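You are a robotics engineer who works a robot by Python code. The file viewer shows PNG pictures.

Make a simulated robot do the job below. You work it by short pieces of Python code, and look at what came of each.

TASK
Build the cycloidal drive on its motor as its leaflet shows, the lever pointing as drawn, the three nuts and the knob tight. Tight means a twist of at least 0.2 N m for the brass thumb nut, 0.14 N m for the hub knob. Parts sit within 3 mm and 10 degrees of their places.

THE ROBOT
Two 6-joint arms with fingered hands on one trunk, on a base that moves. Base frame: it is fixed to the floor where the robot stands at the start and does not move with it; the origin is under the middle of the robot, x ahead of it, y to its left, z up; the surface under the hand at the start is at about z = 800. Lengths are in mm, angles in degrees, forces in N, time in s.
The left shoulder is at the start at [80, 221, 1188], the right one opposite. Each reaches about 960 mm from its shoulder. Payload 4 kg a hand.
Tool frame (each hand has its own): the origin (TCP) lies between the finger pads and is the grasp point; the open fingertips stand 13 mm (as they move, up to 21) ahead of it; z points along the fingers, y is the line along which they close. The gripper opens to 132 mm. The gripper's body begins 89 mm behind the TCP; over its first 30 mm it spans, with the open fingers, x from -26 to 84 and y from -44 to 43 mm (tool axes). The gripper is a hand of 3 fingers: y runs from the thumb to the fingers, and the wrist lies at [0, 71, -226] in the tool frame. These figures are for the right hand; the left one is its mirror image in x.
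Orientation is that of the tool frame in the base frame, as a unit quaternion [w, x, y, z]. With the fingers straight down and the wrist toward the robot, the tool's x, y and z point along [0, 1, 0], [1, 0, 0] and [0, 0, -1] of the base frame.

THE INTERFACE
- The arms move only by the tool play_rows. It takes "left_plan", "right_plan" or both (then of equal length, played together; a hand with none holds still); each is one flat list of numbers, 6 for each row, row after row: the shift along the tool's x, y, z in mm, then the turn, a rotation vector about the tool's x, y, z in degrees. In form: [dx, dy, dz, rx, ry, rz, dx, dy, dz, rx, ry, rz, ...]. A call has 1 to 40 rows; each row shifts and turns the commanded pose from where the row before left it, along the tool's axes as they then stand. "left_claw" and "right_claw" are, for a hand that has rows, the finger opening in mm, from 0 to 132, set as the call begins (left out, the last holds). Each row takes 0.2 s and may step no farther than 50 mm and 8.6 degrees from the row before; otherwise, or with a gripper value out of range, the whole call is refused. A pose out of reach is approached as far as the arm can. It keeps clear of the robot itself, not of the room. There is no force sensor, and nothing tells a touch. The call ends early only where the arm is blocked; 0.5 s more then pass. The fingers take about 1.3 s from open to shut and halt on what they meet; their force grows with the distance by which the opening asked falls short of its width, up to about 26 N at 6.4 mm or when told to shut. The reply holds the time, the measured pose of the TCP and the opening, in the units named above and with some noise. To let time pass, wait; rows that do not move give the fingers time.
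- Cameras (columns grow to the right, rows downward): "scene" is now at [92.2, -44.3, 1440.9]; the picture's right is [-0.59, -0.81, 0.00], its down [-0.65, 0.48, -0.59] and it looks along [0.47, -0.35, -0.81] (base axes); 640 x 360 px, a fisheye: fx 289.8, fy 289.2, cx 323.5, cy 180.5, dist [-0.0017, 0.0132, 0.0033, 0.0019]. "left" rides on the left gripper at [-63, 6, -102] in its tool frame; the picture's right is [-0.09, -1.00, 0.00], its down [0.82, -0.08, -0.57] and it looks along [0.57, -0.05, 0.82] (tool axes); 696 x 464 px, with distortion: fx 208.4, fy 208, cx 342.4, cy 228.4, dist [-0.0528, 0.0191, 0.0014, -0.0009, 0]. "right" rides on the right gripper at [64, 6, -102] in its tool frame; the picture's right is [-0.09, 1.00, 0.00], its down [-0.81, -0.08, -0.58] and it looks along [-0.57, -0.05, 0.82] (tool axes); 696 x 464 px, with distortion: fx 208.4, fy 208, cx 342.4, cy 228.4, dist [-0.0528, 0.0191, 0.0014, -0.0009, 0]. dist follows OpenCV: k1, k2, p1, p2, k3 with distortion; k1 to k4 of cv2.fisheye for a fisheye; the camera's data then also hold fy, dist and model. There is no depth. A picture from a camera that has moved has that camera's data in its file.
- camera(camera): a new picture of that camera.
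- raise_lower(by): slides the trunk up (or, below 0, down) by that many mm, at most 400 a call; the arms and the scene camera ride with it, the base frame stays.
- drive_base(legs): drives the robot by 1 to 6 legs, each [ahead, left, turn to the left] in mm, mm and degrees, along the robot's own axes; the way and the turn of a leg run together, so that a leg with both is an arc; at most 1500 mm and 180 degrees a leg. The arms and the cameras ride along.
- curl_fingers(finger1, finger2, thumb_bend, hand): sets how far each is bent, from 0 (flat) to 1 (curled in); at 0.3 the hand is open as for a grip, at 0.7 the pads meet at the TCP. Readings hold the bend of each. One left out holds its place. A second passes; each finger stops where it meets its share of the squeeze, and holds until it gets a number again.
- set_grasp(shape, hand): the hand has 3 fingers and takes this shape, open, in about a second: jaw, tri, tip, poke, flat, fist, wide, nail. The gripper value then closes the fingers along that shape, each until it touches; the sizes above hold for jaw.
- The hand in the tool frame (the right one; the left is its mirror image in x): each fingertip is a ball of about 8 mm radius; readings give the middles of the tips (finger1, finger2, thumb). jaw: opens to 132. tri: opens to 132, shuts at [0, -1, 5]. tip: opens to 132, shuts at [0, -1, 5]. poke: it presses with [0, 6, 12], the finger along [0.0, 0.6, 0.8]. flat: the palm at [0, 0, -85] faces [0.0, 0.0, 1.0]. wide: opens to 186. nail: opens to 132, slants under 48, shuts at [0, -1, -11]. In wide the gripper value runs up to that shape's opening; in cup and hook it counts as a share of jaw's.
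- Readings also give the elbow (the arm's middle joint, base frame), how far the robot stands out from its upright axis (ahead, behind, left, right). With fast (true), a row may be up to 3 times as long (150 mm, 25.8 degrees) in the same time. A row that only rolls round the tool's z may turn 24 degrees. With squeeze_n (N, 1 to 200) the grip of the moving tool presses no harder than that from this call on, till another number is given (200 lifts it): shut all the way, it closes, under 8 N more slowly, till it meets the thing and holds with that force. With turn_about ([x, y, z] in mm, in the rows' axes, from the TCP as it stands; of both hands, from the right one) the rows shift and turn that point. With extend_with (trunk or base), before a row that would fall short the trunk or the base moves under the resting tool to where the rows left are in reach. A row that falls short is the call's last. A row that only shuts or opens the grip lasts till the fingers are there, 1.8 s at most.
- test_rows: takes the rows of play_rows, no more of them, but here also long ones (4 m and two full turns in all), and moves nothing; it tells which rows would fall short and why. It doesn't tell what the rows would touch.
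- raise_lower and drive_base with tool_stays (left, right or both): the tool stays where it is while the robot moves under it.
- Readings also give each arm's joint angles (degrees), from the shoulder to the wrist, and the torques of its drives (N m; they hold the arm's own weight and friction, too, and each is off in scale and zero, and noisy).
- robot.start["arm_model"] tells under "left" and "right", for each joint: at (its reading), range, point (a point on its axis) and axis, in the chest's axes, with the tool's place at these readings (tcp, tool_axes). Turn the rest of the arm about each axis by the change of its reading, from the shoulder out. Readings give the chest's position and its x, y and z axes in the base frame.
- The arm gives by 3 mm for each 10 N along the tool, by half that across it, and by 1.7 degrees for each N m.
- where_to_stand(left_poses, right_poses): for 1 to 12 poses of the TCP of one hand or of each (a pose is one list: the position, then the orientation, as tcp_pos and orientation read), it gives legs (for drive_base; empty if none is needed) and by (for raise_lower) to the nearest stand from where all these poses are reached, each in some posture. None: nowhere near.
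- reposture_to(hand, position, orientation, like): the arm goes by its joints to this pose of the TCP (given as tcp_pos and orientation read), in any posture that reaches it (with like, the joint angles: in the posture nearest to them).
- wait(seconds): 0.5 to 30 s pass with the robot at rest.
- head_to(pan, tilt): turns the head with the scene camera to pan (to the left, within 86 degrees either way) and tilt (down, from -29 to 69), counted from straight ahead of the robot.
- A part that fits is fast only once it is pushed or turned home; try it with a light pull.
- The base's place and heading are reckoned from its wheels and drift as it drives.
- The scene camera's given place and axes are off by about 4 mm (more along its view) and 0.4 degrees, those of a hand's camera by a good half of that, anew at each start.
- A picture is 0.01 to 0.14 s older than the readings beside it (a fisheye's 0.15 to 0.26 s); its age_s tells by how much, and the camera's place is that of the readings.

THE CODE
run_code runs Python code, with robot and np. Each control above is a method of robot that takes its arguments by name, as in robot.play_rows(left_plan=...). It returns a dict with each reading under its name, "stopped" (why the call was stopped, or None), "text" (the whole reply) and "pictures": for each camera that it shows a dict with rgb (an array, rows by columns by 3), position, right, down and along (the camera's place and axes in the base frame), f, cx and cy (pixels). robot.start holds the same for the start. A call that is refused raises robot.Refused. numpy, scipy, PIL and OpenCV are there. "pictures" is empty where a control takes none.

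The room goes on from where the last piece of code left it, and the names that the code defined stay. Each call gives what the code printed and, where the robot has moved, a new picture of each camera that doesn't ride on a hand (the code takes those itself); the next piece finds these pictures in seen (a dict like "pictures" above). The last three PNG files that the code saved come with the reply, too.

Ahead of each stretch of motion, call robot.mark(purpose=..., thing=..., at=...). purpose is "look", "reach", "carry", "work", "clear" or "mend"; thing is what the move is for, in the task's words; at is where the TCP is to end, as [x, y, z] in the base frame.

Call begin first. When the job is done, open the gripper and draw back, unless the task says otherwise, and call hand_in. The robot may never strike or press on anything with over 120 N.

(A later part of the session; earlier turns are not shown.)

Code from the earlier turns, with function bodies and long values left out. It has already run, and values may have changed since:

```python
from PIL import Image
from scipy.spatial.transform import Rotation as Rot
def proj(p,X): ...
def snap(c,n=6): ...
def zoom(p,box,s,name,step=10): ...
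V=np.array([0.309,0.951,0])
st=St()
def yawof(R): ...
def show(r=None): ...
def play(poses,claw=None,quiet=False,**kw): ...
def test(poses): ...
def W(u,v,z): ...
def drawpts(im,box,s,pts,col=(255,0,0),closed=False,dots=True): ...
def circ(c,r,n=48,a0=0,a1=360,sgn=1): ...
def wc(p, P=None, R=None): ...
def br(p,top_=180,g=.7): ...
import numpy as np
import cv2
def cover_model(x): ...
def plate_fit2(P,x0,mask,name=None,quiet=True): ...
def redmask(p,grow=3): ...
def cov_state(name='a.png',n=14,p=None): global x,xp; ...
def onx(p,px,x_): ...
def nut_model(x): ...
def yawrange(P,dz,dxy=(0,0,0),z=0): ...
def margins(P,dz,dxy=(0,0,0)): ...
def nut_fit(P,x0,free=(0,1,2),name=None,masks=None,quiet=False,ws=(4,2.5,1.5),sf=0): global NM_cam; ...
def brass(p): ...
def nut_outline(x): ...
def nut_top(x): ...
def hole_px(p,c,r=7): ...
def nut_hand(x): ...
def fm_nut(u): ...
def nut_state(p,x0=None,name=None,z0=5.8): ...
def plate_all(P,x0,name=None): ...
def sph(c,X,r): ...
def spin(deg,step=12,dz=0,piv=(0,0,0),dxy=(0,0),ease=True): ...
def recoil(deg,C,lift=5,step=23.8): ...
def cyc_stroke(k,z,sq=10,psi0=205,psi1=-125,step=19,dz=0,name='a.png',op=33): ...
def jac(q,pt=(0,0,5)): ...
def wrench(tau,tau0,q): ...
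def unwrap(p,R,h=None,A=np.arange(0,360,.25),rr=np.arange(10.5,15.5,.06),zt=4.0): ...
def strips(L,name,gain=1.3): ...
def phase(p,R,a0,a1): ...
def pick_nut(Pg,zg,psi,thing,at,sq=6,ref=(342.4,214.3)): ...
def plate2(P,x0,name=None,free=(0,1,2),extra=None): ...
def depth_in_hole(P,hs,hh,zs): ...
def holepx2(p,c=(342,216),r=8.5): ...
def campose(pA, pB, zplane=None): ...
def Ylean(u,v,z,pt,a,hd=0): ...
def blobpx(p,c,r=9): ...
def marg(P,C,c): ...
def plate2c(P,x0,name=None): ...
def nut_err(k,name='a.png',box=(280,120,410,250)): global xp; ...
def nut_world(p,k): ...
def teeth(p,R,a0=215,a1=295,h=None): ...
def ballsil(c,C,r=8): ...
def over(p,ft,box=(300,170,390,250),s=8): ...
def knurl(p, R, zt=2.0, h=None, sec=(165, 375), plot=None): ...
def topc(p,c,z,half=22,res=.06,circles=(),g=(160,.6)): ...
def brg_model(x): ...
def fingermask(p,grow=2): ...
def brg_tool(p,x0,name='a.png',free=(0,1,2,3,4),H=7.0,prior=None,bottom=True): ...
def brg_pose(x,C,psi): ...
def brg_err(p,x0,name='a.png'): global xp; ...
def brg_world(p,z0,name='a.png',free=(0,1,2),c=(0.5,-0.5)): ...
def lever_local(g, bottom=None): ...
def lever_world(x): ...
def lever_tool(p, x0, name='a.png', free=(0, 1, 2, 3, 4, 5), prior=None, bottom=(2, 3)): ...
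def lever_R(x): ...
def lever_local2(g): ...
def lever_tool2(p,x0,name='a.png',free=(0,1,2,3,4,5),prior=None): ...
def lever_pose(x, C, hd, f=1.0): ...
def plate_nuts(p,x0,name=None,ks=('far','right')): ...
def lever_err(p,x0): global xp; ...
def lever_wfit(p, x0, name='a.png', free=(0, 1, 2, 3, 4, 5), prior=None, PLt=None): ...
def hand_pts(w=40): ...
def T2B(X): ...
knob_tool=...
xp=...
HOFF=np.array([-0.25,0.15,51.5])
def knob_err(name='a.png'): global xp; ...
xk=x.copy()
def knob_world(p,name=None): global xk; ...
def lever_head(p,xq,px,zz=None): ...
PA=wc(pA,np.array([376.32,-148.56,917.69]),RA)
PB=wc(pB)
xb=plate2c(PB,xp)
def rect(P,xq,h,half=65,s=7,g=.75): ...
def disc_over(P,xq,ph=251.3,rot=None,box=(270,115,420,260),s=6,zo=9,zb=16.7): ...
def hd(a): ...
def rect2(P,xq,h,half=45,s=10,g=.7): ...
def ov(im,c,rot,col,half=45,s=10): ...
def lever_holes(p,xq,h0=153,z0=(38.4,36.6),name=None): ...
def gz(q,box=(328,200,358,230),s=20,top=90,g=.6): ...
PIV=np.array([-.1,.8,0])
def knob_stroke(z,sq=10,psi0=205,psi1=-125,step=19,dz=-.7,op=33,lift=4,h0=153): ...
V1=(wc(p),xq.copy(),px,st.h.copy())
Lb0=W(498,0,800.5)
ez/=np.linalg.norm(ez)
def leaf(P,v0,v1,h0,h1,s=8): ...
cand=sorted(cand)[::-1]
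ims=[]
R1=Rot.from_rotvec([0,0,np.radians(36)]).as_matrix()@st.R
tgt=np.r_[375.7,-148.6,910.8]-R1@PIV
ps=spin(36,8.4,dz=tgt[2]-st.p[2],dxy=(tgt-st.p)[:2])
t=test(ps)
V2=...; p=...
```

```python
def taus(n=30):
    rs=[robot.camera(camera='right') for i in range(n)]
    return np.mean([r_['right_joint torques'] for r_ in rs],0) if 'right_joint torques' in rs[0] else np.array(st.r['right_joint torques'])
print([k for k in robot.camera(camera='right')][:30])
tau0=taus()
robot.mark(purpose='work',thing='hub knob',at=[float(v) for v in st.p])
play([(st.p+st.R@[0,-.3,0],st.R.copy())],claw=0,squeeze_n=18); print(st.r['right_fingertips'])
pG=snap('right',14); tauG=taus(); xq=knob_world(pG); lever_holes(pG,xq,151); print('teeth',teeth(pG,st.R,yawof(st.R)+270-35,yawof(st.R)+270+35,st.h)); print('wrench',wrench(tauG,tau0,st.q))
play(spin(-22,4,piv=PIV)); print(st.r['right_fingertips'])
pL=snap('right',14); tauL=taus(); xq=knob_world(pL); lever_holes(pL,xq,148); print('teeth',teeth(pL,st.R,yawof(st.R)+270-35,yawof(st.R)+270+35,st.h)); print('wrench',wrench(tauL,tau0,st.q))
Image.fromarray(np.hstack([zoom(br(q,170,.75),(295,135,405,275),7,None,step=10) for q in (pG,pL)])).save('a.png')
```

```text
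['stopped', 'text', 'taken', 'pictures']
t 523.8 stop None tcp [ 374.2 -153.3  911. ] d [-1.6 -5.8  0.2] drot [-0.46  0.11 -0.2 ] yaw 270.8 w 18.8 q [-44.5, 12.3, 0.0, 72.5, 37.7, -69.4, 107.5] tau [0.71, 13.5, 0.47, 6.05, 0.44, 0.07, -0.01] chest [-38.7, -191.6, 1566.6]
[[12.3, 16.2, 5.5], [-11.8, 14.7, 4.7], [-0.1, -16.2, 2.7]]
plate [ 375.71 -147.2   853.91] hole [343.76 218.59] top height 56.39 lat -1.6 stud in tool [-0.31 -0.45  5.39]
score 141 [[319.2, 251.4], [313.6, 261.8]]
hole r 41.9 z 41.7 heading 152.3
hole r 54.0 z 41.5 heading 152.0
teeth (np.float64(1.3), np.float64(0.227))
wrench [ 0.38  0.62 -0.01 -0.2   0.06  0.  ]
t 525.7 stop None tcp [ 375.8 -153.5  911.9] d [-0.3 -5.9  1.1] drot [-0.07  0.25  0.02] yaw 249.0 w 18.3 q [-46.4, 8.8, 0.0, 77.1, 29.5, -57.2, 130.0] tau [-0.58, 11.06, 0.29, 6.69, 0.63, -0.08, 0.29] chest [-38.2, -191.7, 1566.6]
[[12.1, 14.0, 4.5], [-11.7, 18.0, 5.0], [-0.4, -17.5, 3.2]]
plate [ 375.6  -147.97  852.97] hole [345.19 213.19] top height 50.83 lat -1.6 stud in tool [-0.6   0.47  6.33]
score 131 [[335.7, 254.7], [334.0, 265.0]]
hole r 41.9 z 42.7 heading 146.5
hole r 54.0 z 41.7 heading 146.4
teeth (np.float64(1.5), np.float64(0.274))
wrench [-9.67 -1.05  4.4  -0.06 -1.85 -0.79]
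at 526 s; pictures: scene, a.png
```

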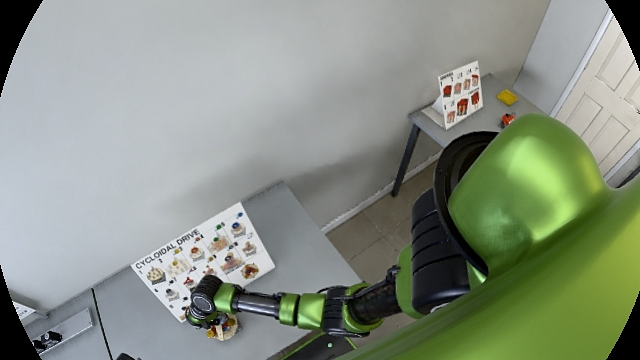

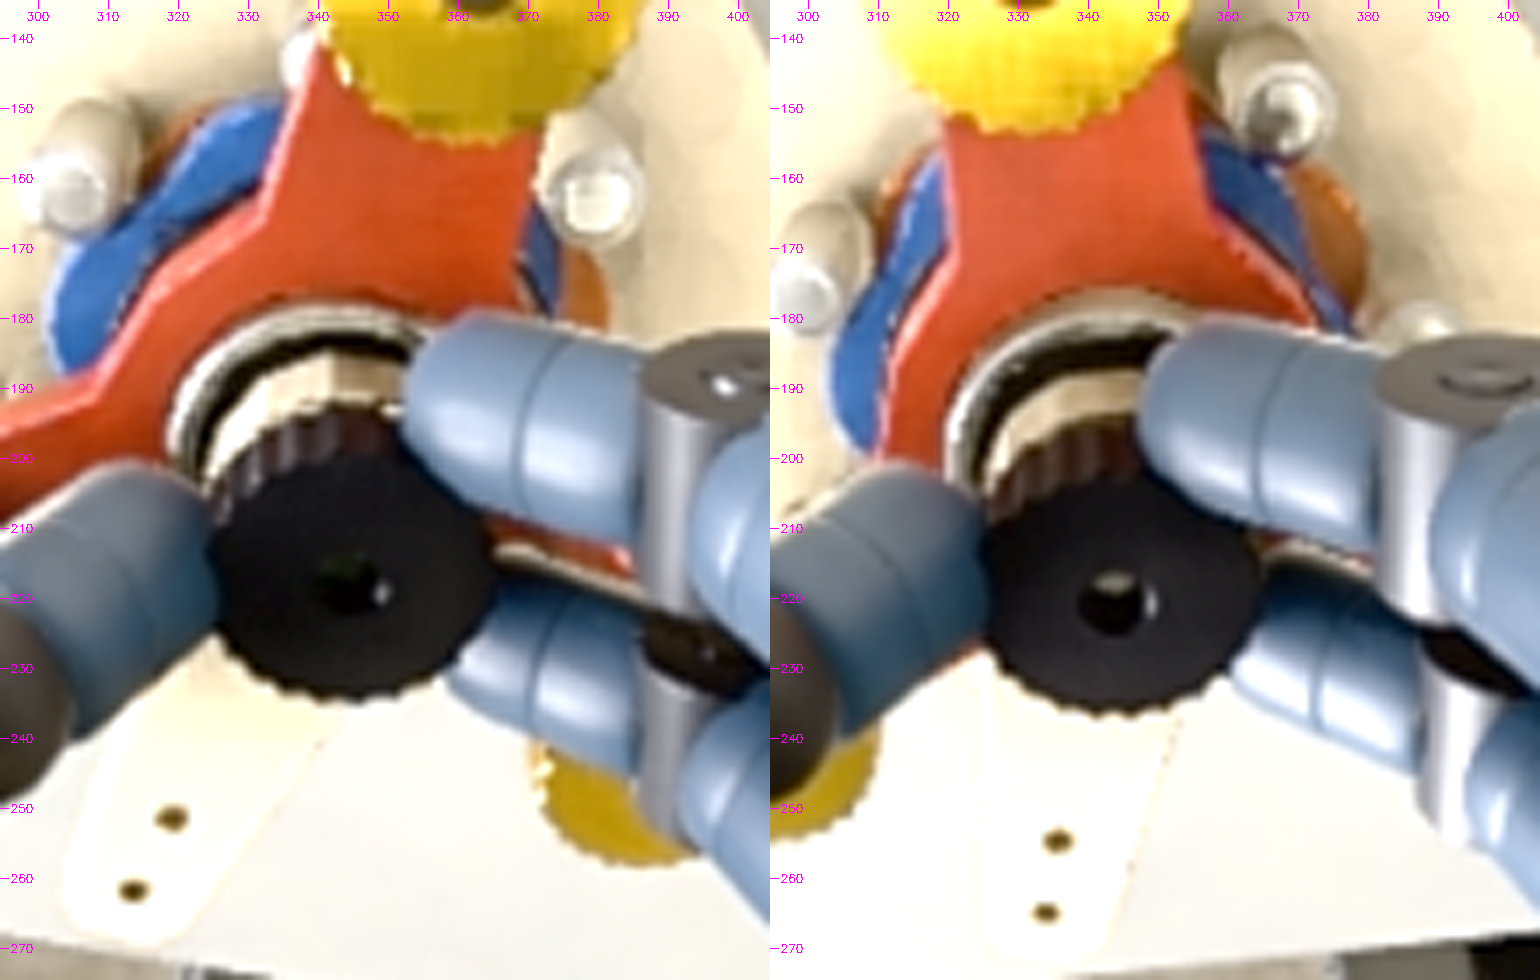

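```python
xk=np.array([-4.,1.,6.4,1.28,1.02]); xq=knob_world(pL,'c.png'); hL=st.h.copy()
RG=Rot.from_rotvec([0,0,np.radians(22)]).as_matrix()@st.R
def teeth2(p,R,h,zt=2.):
    yw=yawof(R); out=[]
    for a0,a1 in ((yw+270-40,yw+270+40),(yw+270-40,yw+270),(yw+270,yw+270+40)): out.append(tuple(float(v) for v in teeth(p,R,a0,a1,h)))
    return out
print('pre',teeth2(st.pre,RG,V2[3])); print('G',teeth2(pG,RG,np.array([343.76,218.59]))); print('L',teeth2(pL,st.R,hL))
print('V1',teeth2(V1[0],Rot.from_rotvec([0,0,np.radians(-14)]).as_matrix()@st.R,V1[3]))
A=np.arange(100,260,.125); rr=np.arange(9,17,.05)
ims=[unwrap(q,R_,h_,A,rr,2.) for q,R_,h_ in ((st.pre,RG,V2[3]),(pG,RG,np.array([343.76,218.59])),(pL,st.R,hL))]
im=np.vstack(ims); Image.fromarray(np.clip(255*(np.clip(im,0,255)/200)**.7,0,255).astype(np.uint8)).save('a.png')
```

```text
plate [ 375.6  -147.97  852.97] hole [343.68 220.86] top height 59.43 lat -0.6 stud in tool [-0.6   0.47  6.33]
pre [(14.3, 0.317), (14.1, 0.252), (14.9, 0.269)]
G [(1.3, 0.228), (0.5, 0.254), (1.9, 0.236)]
L [(11.3, 0.251), (10.8, 0.25), (11.6, 0.215)]
V1 [(14.7, 0.227), (0.6, 0.273), (14.5, 0.231)]
at 526 s; pictures: c.png, a.png
```

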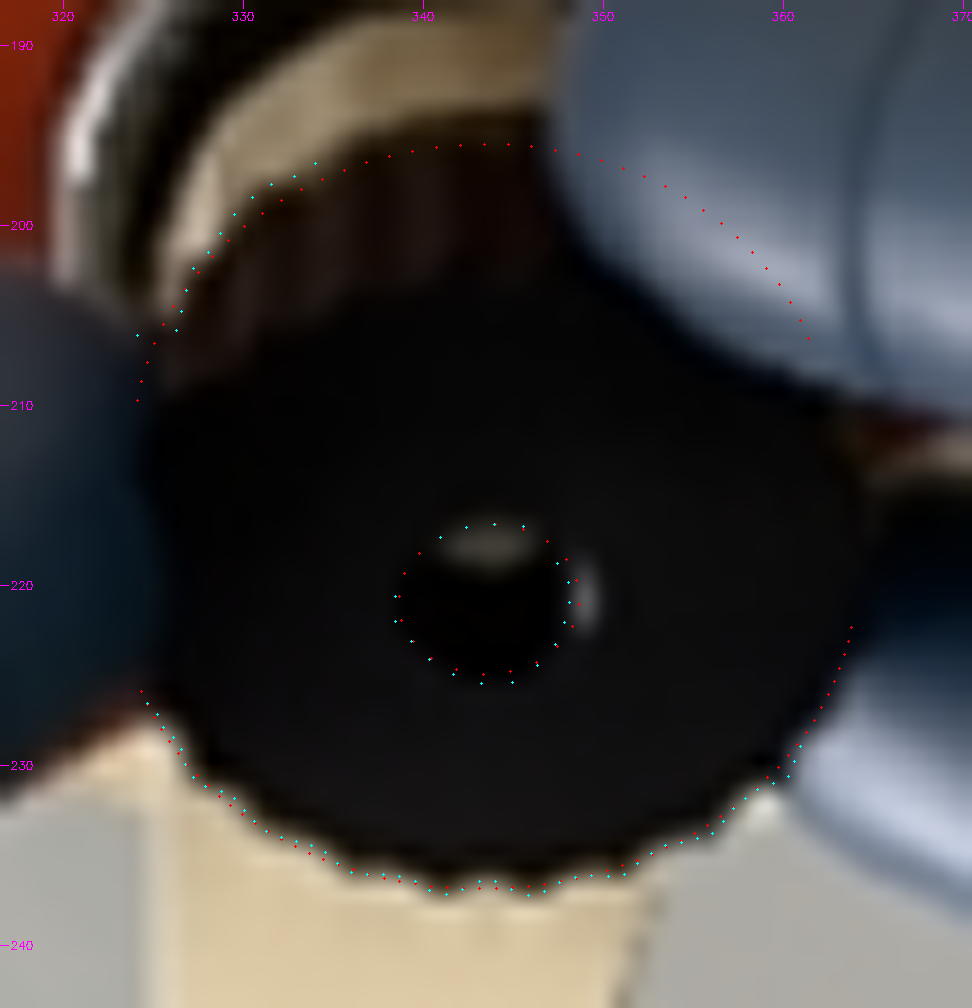

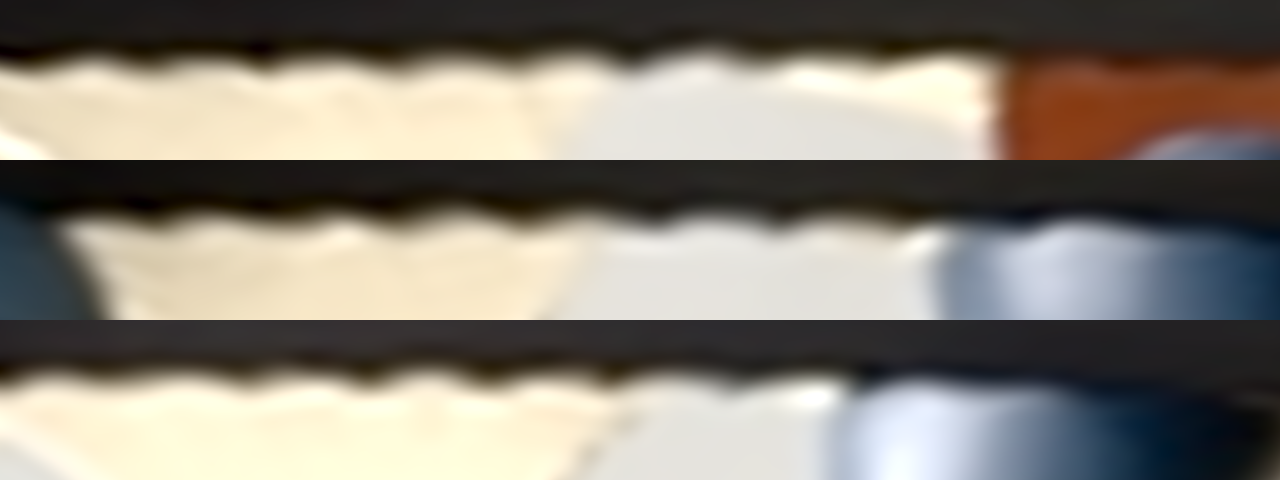

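```python
play(spin(-12,4,piv=PIV)); print(st.r['right_fingertips']); tauL=np.array(st.r['right_joint torques'])
pL=snap('right',20); xq=knob_world(pL,'c.png'); hL=st.h.copy(); lever_holes(pL,xq,145); print('L',teeth2(pL,st.R,hL)); print('wrench',wrench(tauL,[0.45, 11.25, 0.58, 6.58, 0.11, 0.32, -0.05],st.q))
zoom(br(pL,170,.75),(295,135,405,275),8,'a.png')
```

```text
t 526.9 stop None tcp [ 376.3 -153.9  911.7] d [ 0.1 -6.2  0.9] drot [-0.19  0.17  0.37] yaw 237.4 w 18.3 q [-48.1, 7.5, 0.0, 78.7, 21.5, -51.6, 145.1] tau [-1.13, 10.38, 0.51, 6.54, 0.87, -0.07, 0.48] chest [-37.9, -191.9, 1566.6]
[[12.2, 12.0, 3.5], [-11.7, 18.0, 5.0], [-0.4, -15.9, 3.4]]
plate [ 375.2  -147.85  853.28] hole [344.4  221.43] top height 59.02 lat -0.7 stud in tool [-1.05  0.7   6.02]
score 142 [[347.1, 255.5], [347.9, 265.9]]
hole r 41.9 z 42.5 heading 146.0
hole r 54.0 z 41.7 heading 145.9
L [(10.2, 0.238), (9.6, 0.218), (11.1, 0.323)]
wrench [-4.11  1.82  1.5  -0.05 -0.17 -0.29]
at 527 s; pictures: scene, c.png, a.png
```

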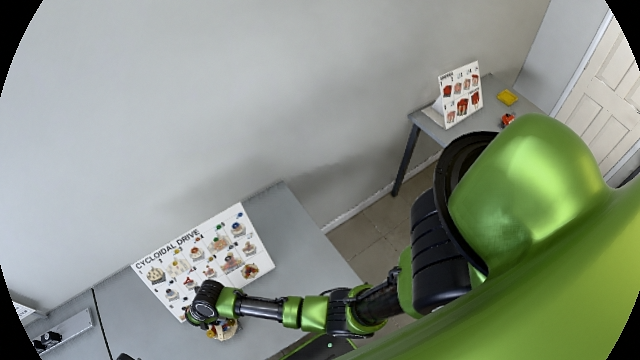

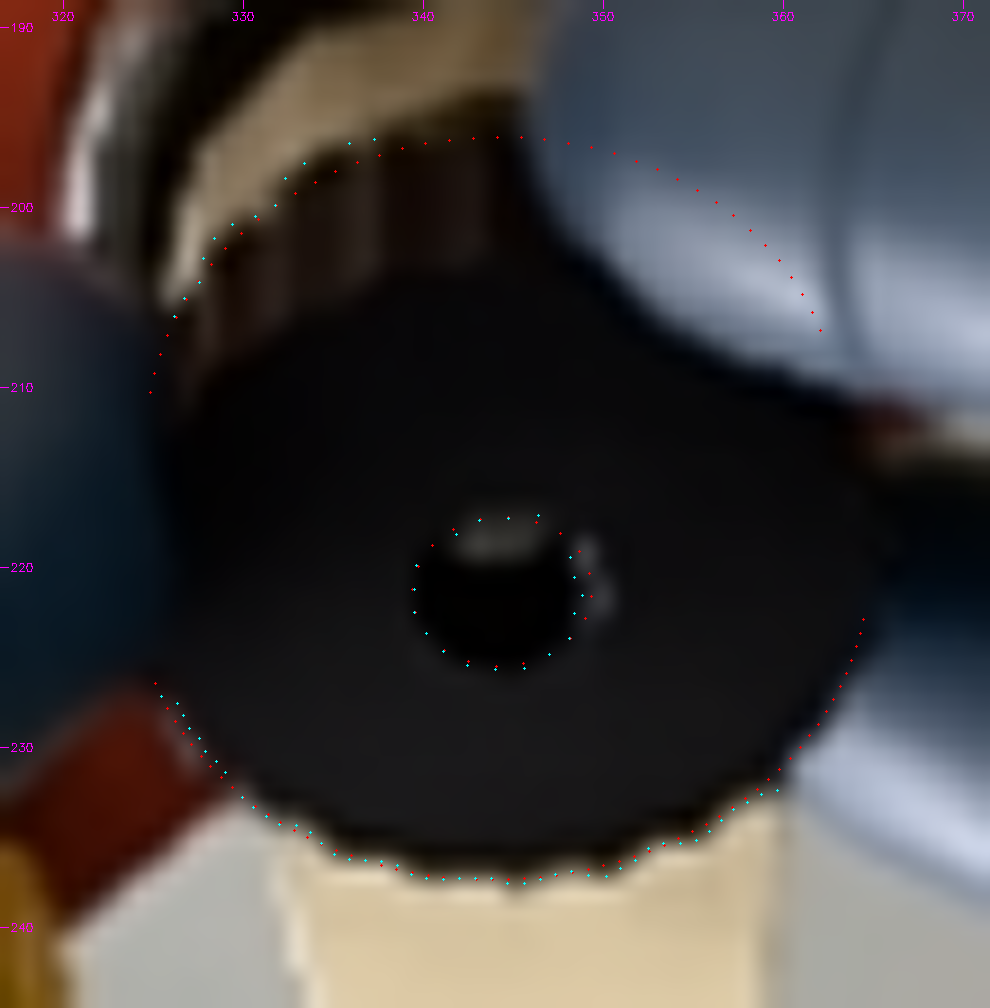

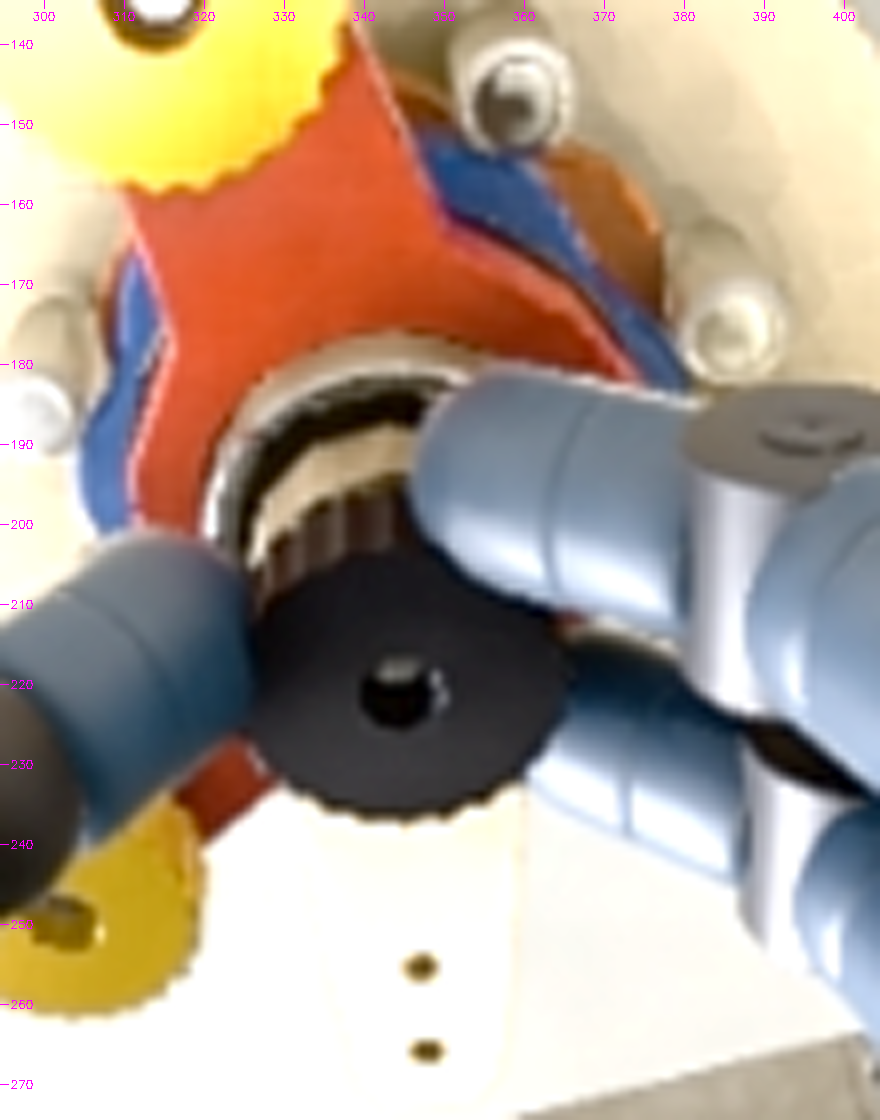

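```python
robot.mark(purpose='work',thing='lever',at=[float(v) for v in st.p])
play(spin(19,4,piv=PIV),claw=0,squeeze_n=10); print(st.r['right_fingertips'])
p=snap('right',16); xk=np.array([-3.,1.,6.4,1.28,1.02]); xq=knob_world(p,'c.png'); lever_holes(p,xq,152); print(teeth2(p,st.R,st.h))
zoom(br(p,170,.75),(295,135,405,275),8,'a.png')
```

```text
t 528.4 stop None tcp [ 375.3 -153.5  912.2] d [-0.7 -6.   1.4] drot [-0.36 -0.07 -0.36] yaw 255.6 w 17.1 q [-45.9, 9.5, 0.0, 76.2, 32.5, -60.4, 122.7] tau [0.48, 11.45, 0.42, 5.86, 0.58, -0.26, 0.1] chest [-38.6, -191.6, 1566.6]
[[11.4, 14.4, 3.6], [-11.7, 18.0, 5.0], [0.4, -17.1, 4.0]]
plate [ 375.49 -147.8   852.86] hole [343.83 220.46] top height 58.94 lat -0.9 stud in tool [-0.69  0.28  6.44]
score 132 [[337.9, 254.8], [336.6, 265.1]]
hole r 41.9 z 42.5 heading 156.0
hole r 54.0 z 41.5 heading 155.8
[(6.2, 0.225), (5.4, 0.251), (8.5, 0.195)]
at 528 s; pictures: scene, c.png, a.png
```

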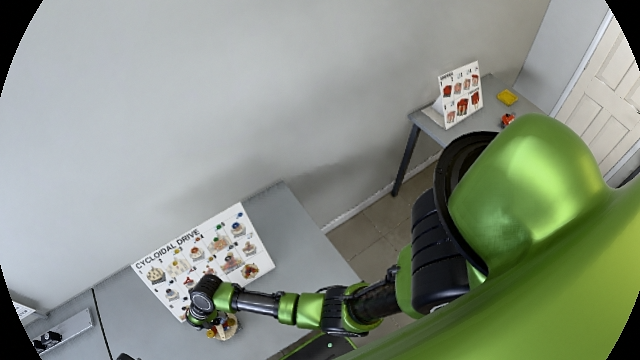

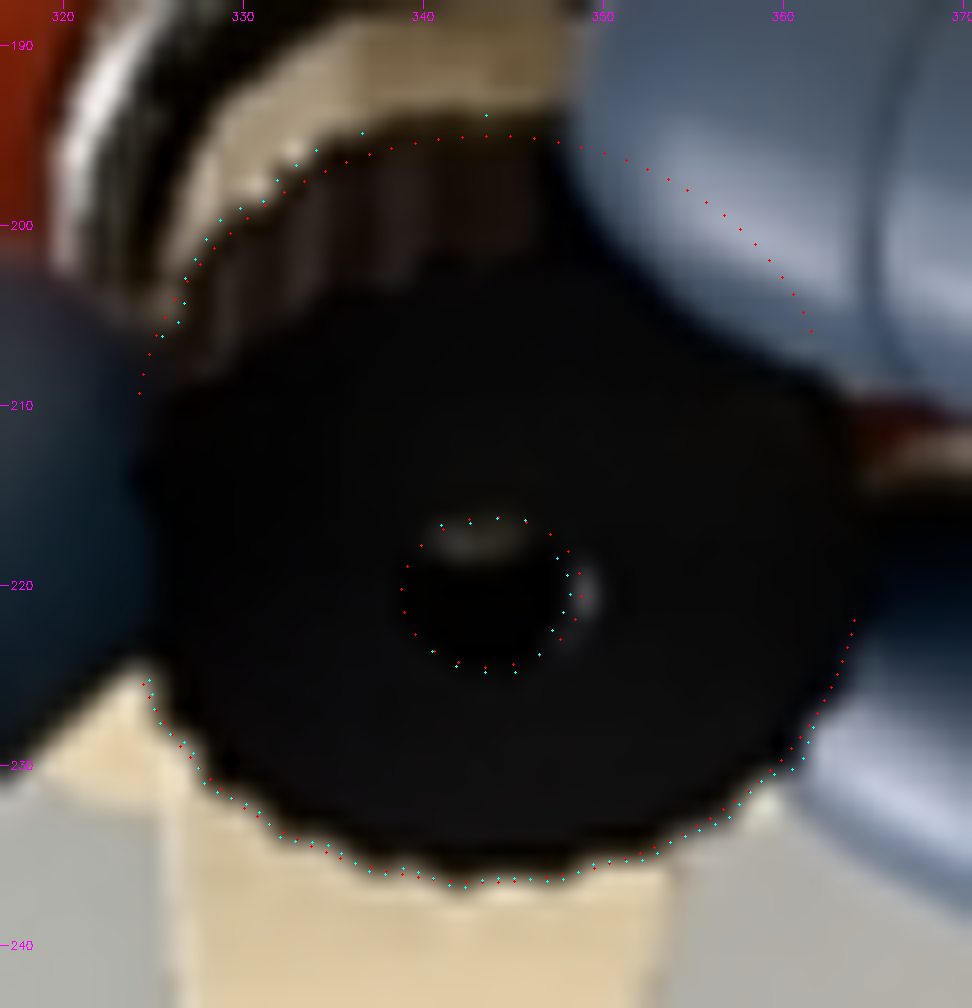

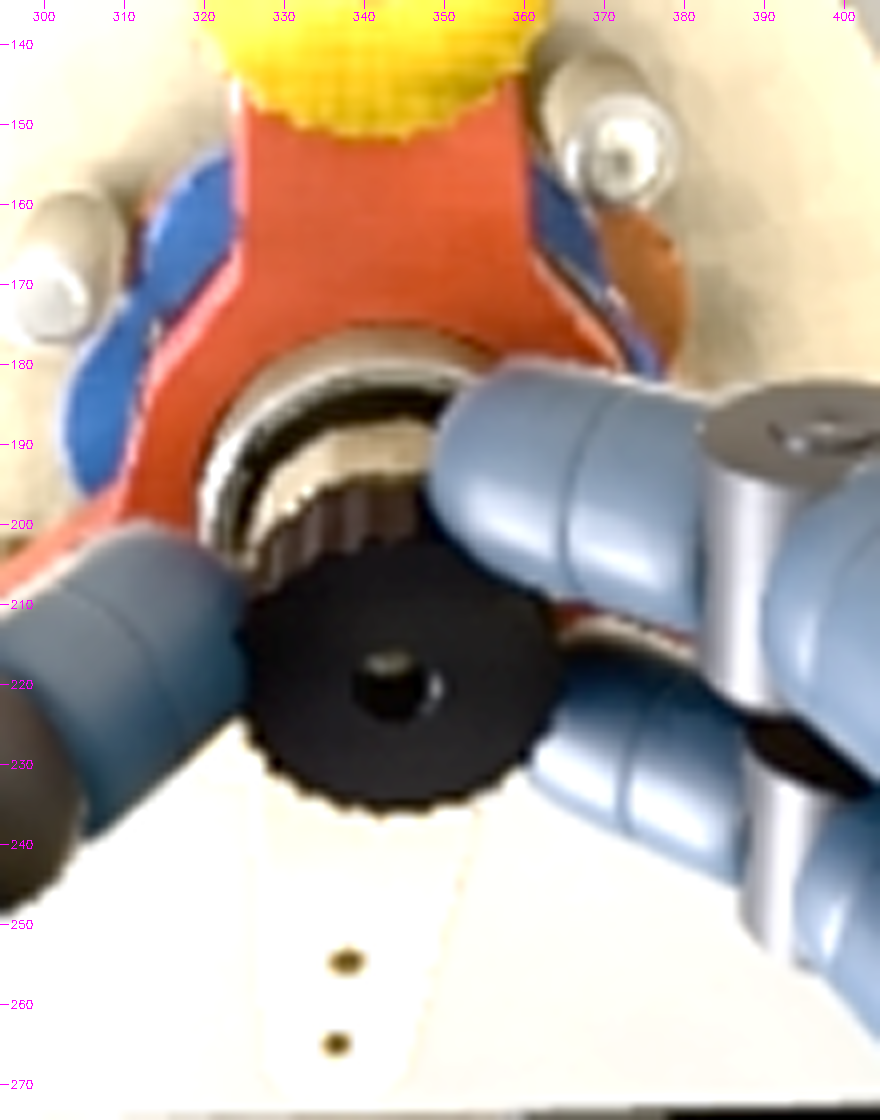

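```python
p=snap('right',24); P=wc(p); xf_=knob_tool(p,np.array([-3.,1.,4.5,1.28,1.02]),'c.png'); xq=plate2c(P,xp)
def stack(P,xq,name=None,box=(312,168,376,240),s=12):
    im=zoom(br(P,150,.65),box,s,None,step=5); C0=xq[:3]+HOFF*[1,1,0]
    for r_,z_,col in ((16,33,(0,0,255)),(16,34.8,(0,255,0)),(13.58,34.8,(255,255,0)),(11.93,35.6,(255,0,0)),(12.76,45.8,(0,255,255)),(12.76,55.3,(255,0,255))):
        drawpts(im,box,s,proj(P,circ(C0+[0,0,z_],r_,90)[0]),col)
    return im
Image.fromarray(np.hstack([stack(V2[0],V2[1]),stack(P,xq)])).save('a.png')
```

```text
fit [-3.07  1.32  3.11  1.28  1.02] sd [0.18 0.06 0.25] n [83] med 0.22
at 528 s; pictures: c.png, a.png
```

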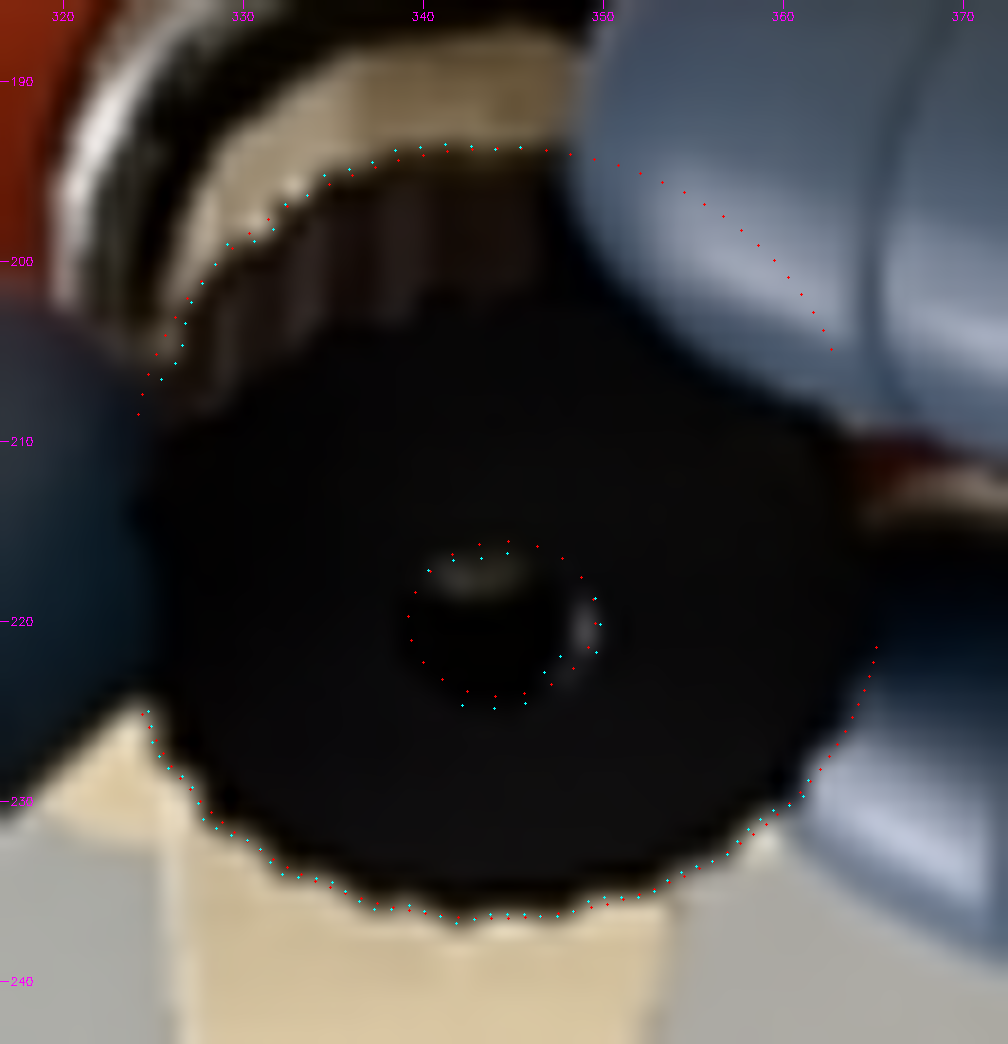

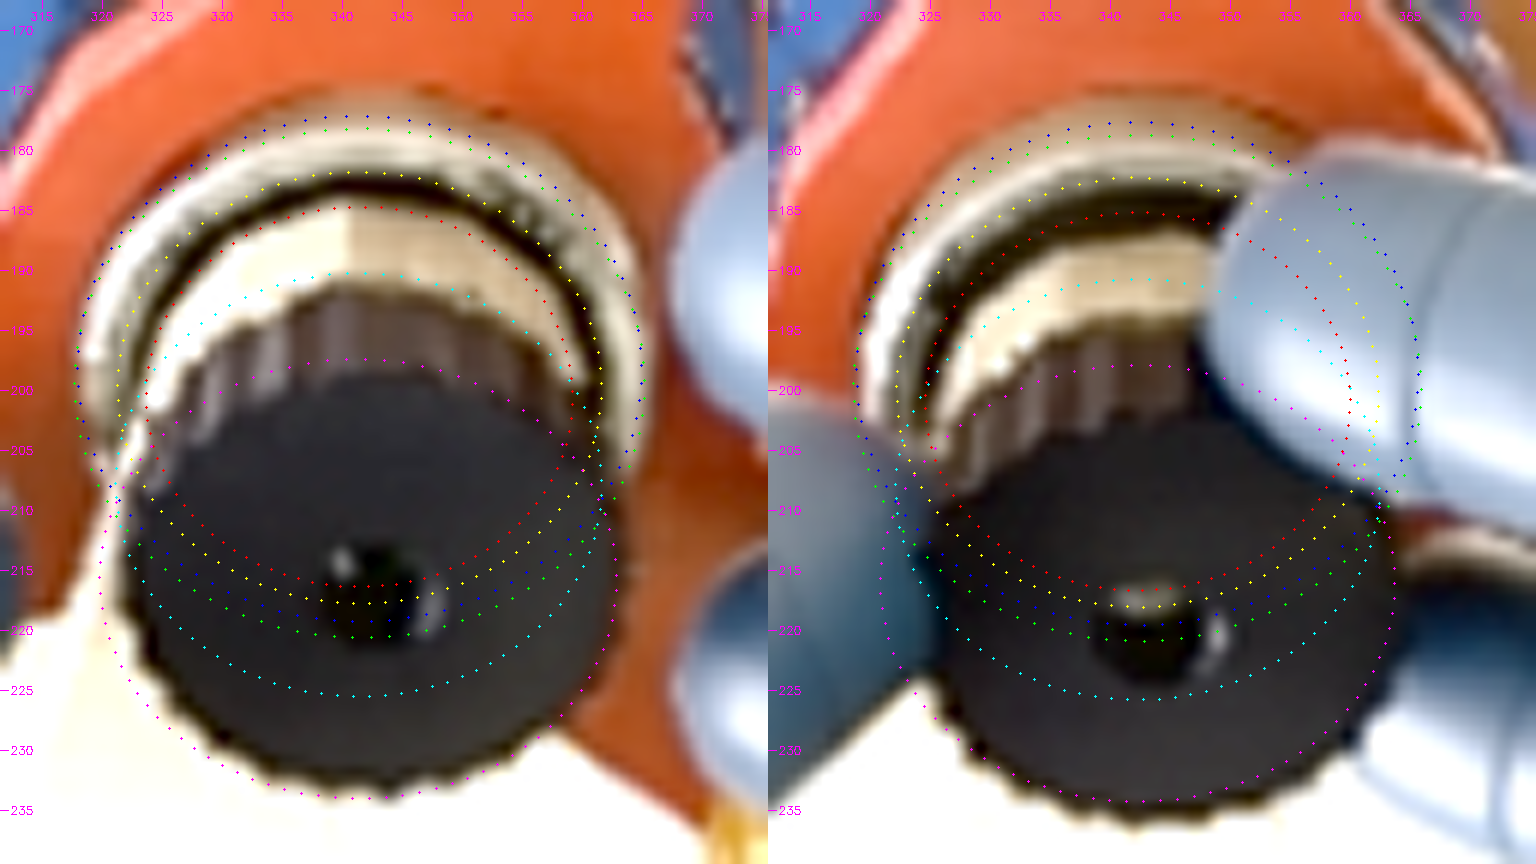

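```python
play(spin(6,3,dz=-1.3,piv=PIV,dxy=(st.R@[.5,0,0])[:2])); print(st.r['right_fingertips'])
p=snap('right',16); xq=knob_world(p); lever_holes(p,xq,160); print(teeth2(p,st.R,st.h))
zoom(br(p,170,.75),(295,135,405,275),8,'a.png')
```

```text
t 529.3 stop None tcp [ 375.9 -153.5  911.7] d [-0.5 -5.9  2.2] drot [-0.24 -0.1  -0.26] yaw 261.7 w 17.3 q [-45.2, 10.6, 0.0, 74.7, 35.1, -63.9, 116.1] tau [0.57, 11.22, 0.46, 4.84, 0.49, -0.28, 0.03] chest [-38.6, -191.7, 1566.6]
[[11.4, 14.4, 3.6], [-11.7, 18.0, 5.0], [0.4, -17.1, 4.0]]
plate [ 375.27 -147.85  851.94] hole [343.84 221.11] top height 58.26 lat -0.9 stud in tool [-1.35  0.25  6.06]
score 131 [[335.1, 255.0], [333.3, 265.3]]
hole r 41.9 z 41.9 heading 159.0
hole r 54.0 z 41.0 heading 158.9
[(9.1, 0.242), (8.3, 0.242), (10.5, 0.279)]
at 529 s; pictures: scene, a.png
```

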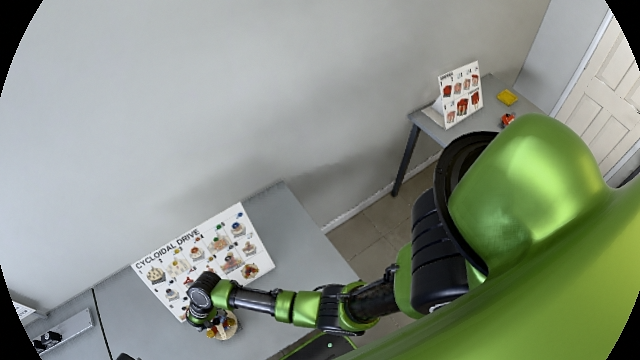

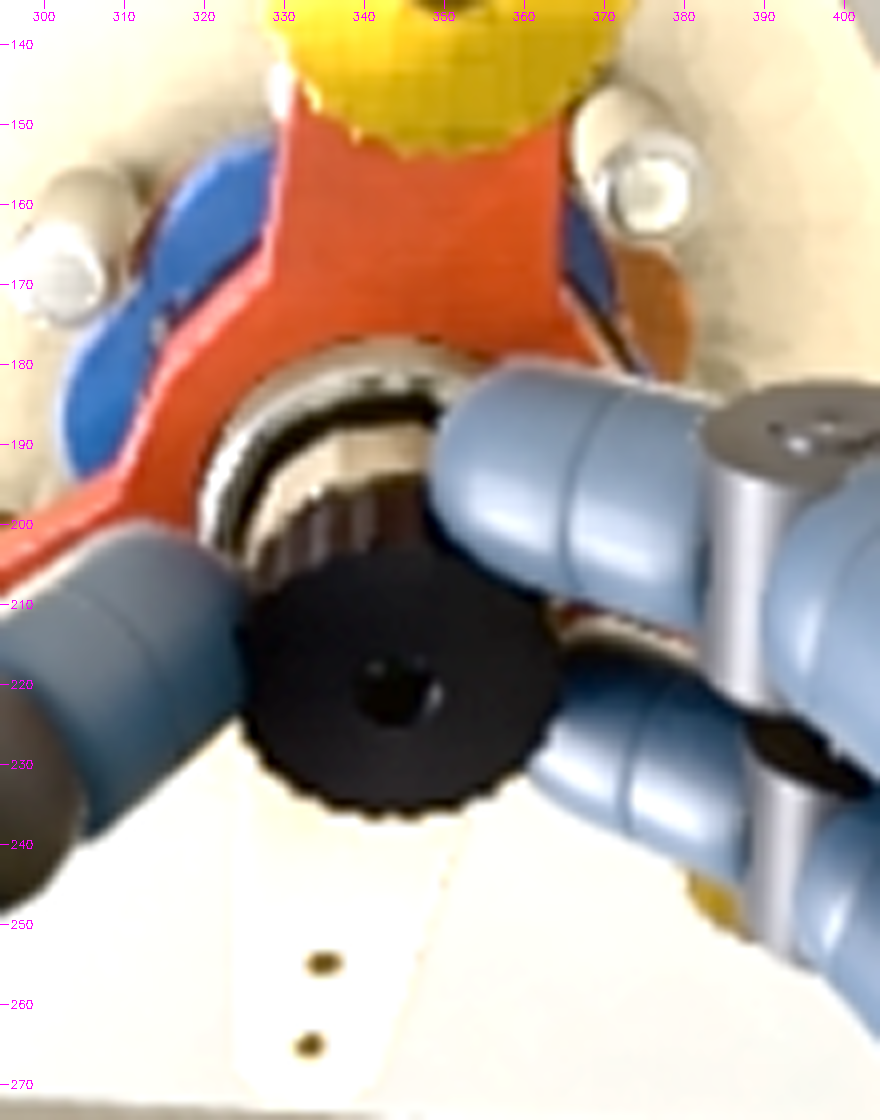

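```python
robot.mark(purpose='clear',thing='hub knob',at=[float(v) for v in st.p+[0,0,8]])
play([(st.p+[0,0,1.],st.R.copy())],claw=34,quiet=True); show()
p=snap('right',24); xk=np.array([-2.,.5,6.4,1.28,1.02]); xq=knob_world(p,'c.png'); px=lever_holes(p,xq,160); print(teeth2(p,st.R,st.h)); V3=(wc(p),xq.copy(),px,st.h.copy())
print('free',knob_tool(p,xk,None).round(2))
zoom(br(p,170,.75),(285,125,405,275),8,'a.png'); Image.fromarray(np.hstack([stack(V2[0],V2[1]),stack(V3[0],xq)])).save('b.png')
```

```text
t 530.8 stop None tcp [ 376.3 -153.7  912. ] d [-0.1 -6.1  1.5] drot [-0.35 -0.09 -0.26] yaw 261.7 w 33.5 q [-45.1, 10.7, 0.0, 74.6, 35.1, -64.1, 116.1] tau [0.81, 13.09, 0.5, 6.0, 0.36, 0.15, -0.01] chest [-38.8, -191.6, 1566.6]
plate [ 374.91 -147.54  852.69] hole [344.81 213.28] top height 48.91 lat -1.7 stud in tool [-1.75 -0.01  6.31]
score 133 [[333.5, 254.9], [331.3, 265.5]]
hole r 41.9 z 41.7 heading 157.7
hole r 54.0 z 41.3 heading 157.5
[(9.6, 0.171), (1.3, 0.319), (8.4, 0.118)]
fit [ 5.51  1.68 -6.9   1.28  1.02] sd [0.14 0.05 0.21] n [88] med 0.46
free [ 5.51  1.68 -6.9   1.28  1.02]
at 531 s; pictures: scene, c.png, a.png, b.png
```

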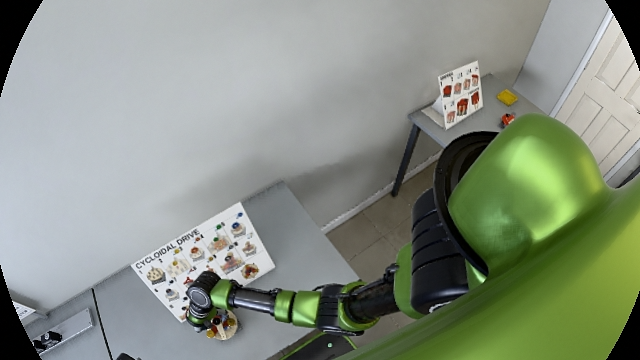

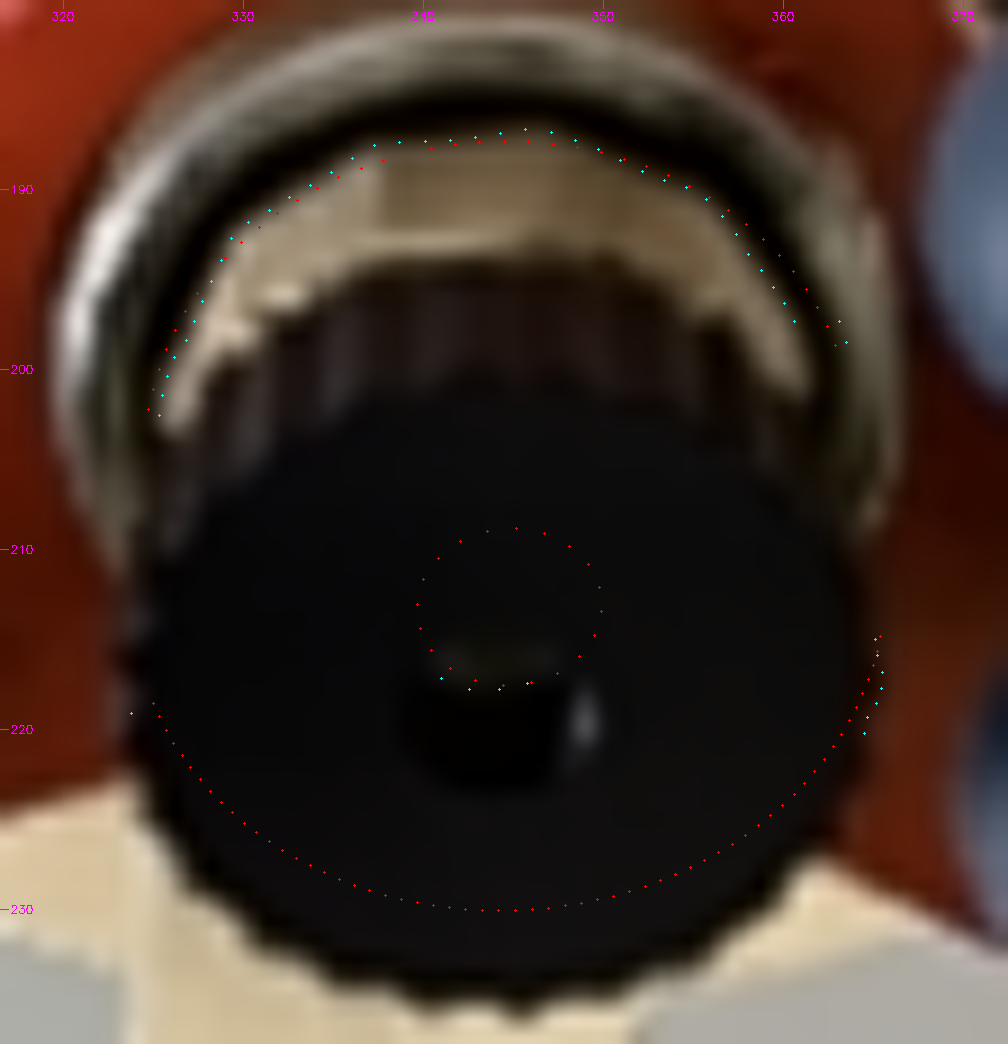

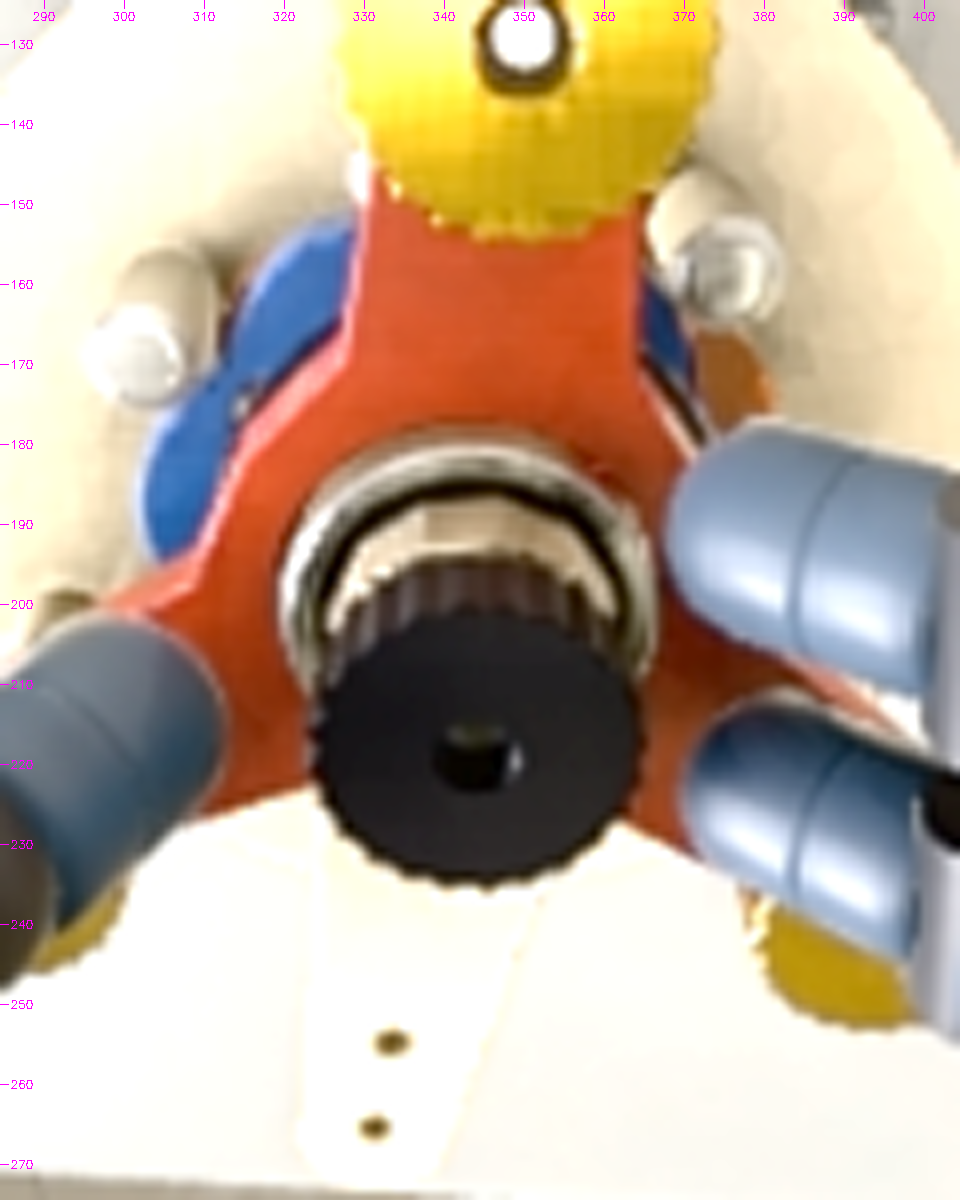

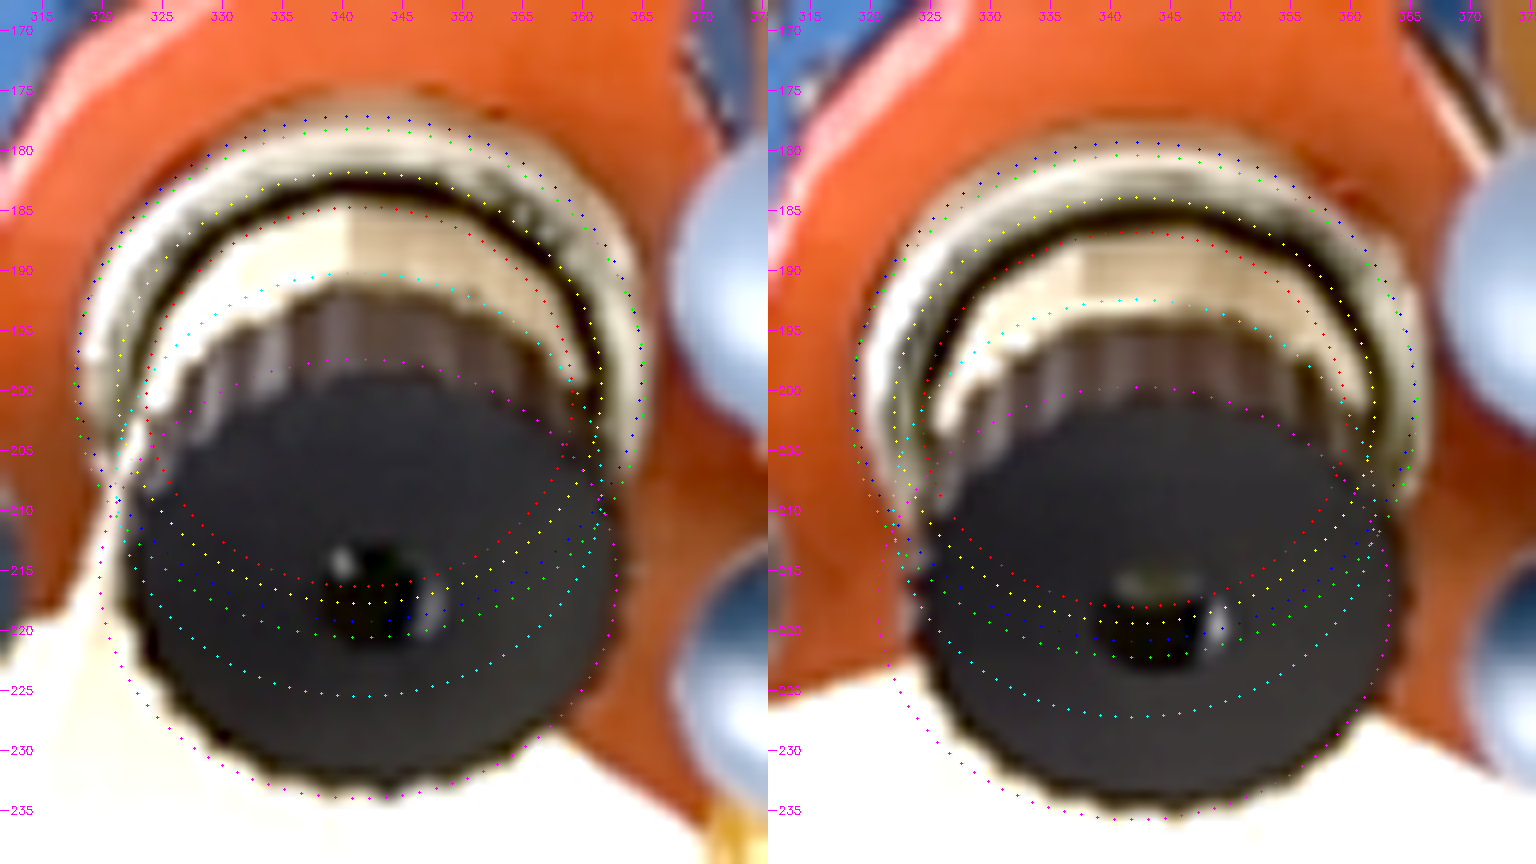

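```python
row=lambda h,c,rot,col: np.hstack([ov(rect2(P_,x_,h,half=42,s=7),c,rot,col,half=42,s=7) for P_,x_ in ((PB,xb),(V2[0],V2[1]),(V3[0],V3[1]))])
Image.fromarray(np.vstack([row(14.5,-2*hd(251.3)[:2],281.3,(255,255,0)),row(7.5,2*hd(251.3)[:2],251.3,(0,255,0))])).save('a.png')
xk=np.array([-4.,1.,6.4,1.28,1.02]); xq=knob_world(p); print(teeth2(p,st.R,st.h)); print('free',knob_tool(p,np.array([-3.,1.,4.5,1.28,1.02]),None).round(2))
print(plate_nuts(p,xq,None,ks=('far','left','right')).round(2))
```

```text
plate [ 374.91 -147.54  852.69] hole [344.09 219.35] top height 55.91 lat -1.2 stud in tool [-1.75 -0.01  6.31]
[(5.9, 0.223), (5.9, 0.237), (4.6, 0.128)]
fit [-3.56  1.11  4.65  1.28  1.02] sd [0.12 0.04 0.18] n [108] med 0.21
free [-3.56  1.11  4.65  1.28  1.02]
fit [ 374.9  -147.71  852.35    0.09   42.81] sd [0.03 0.03 0.19 0.04 0.2 ] n [186] med 0.23
[ 374.9  -147.71  852.35    0.09   42.81]
at 531 s; pictures: a.png
```

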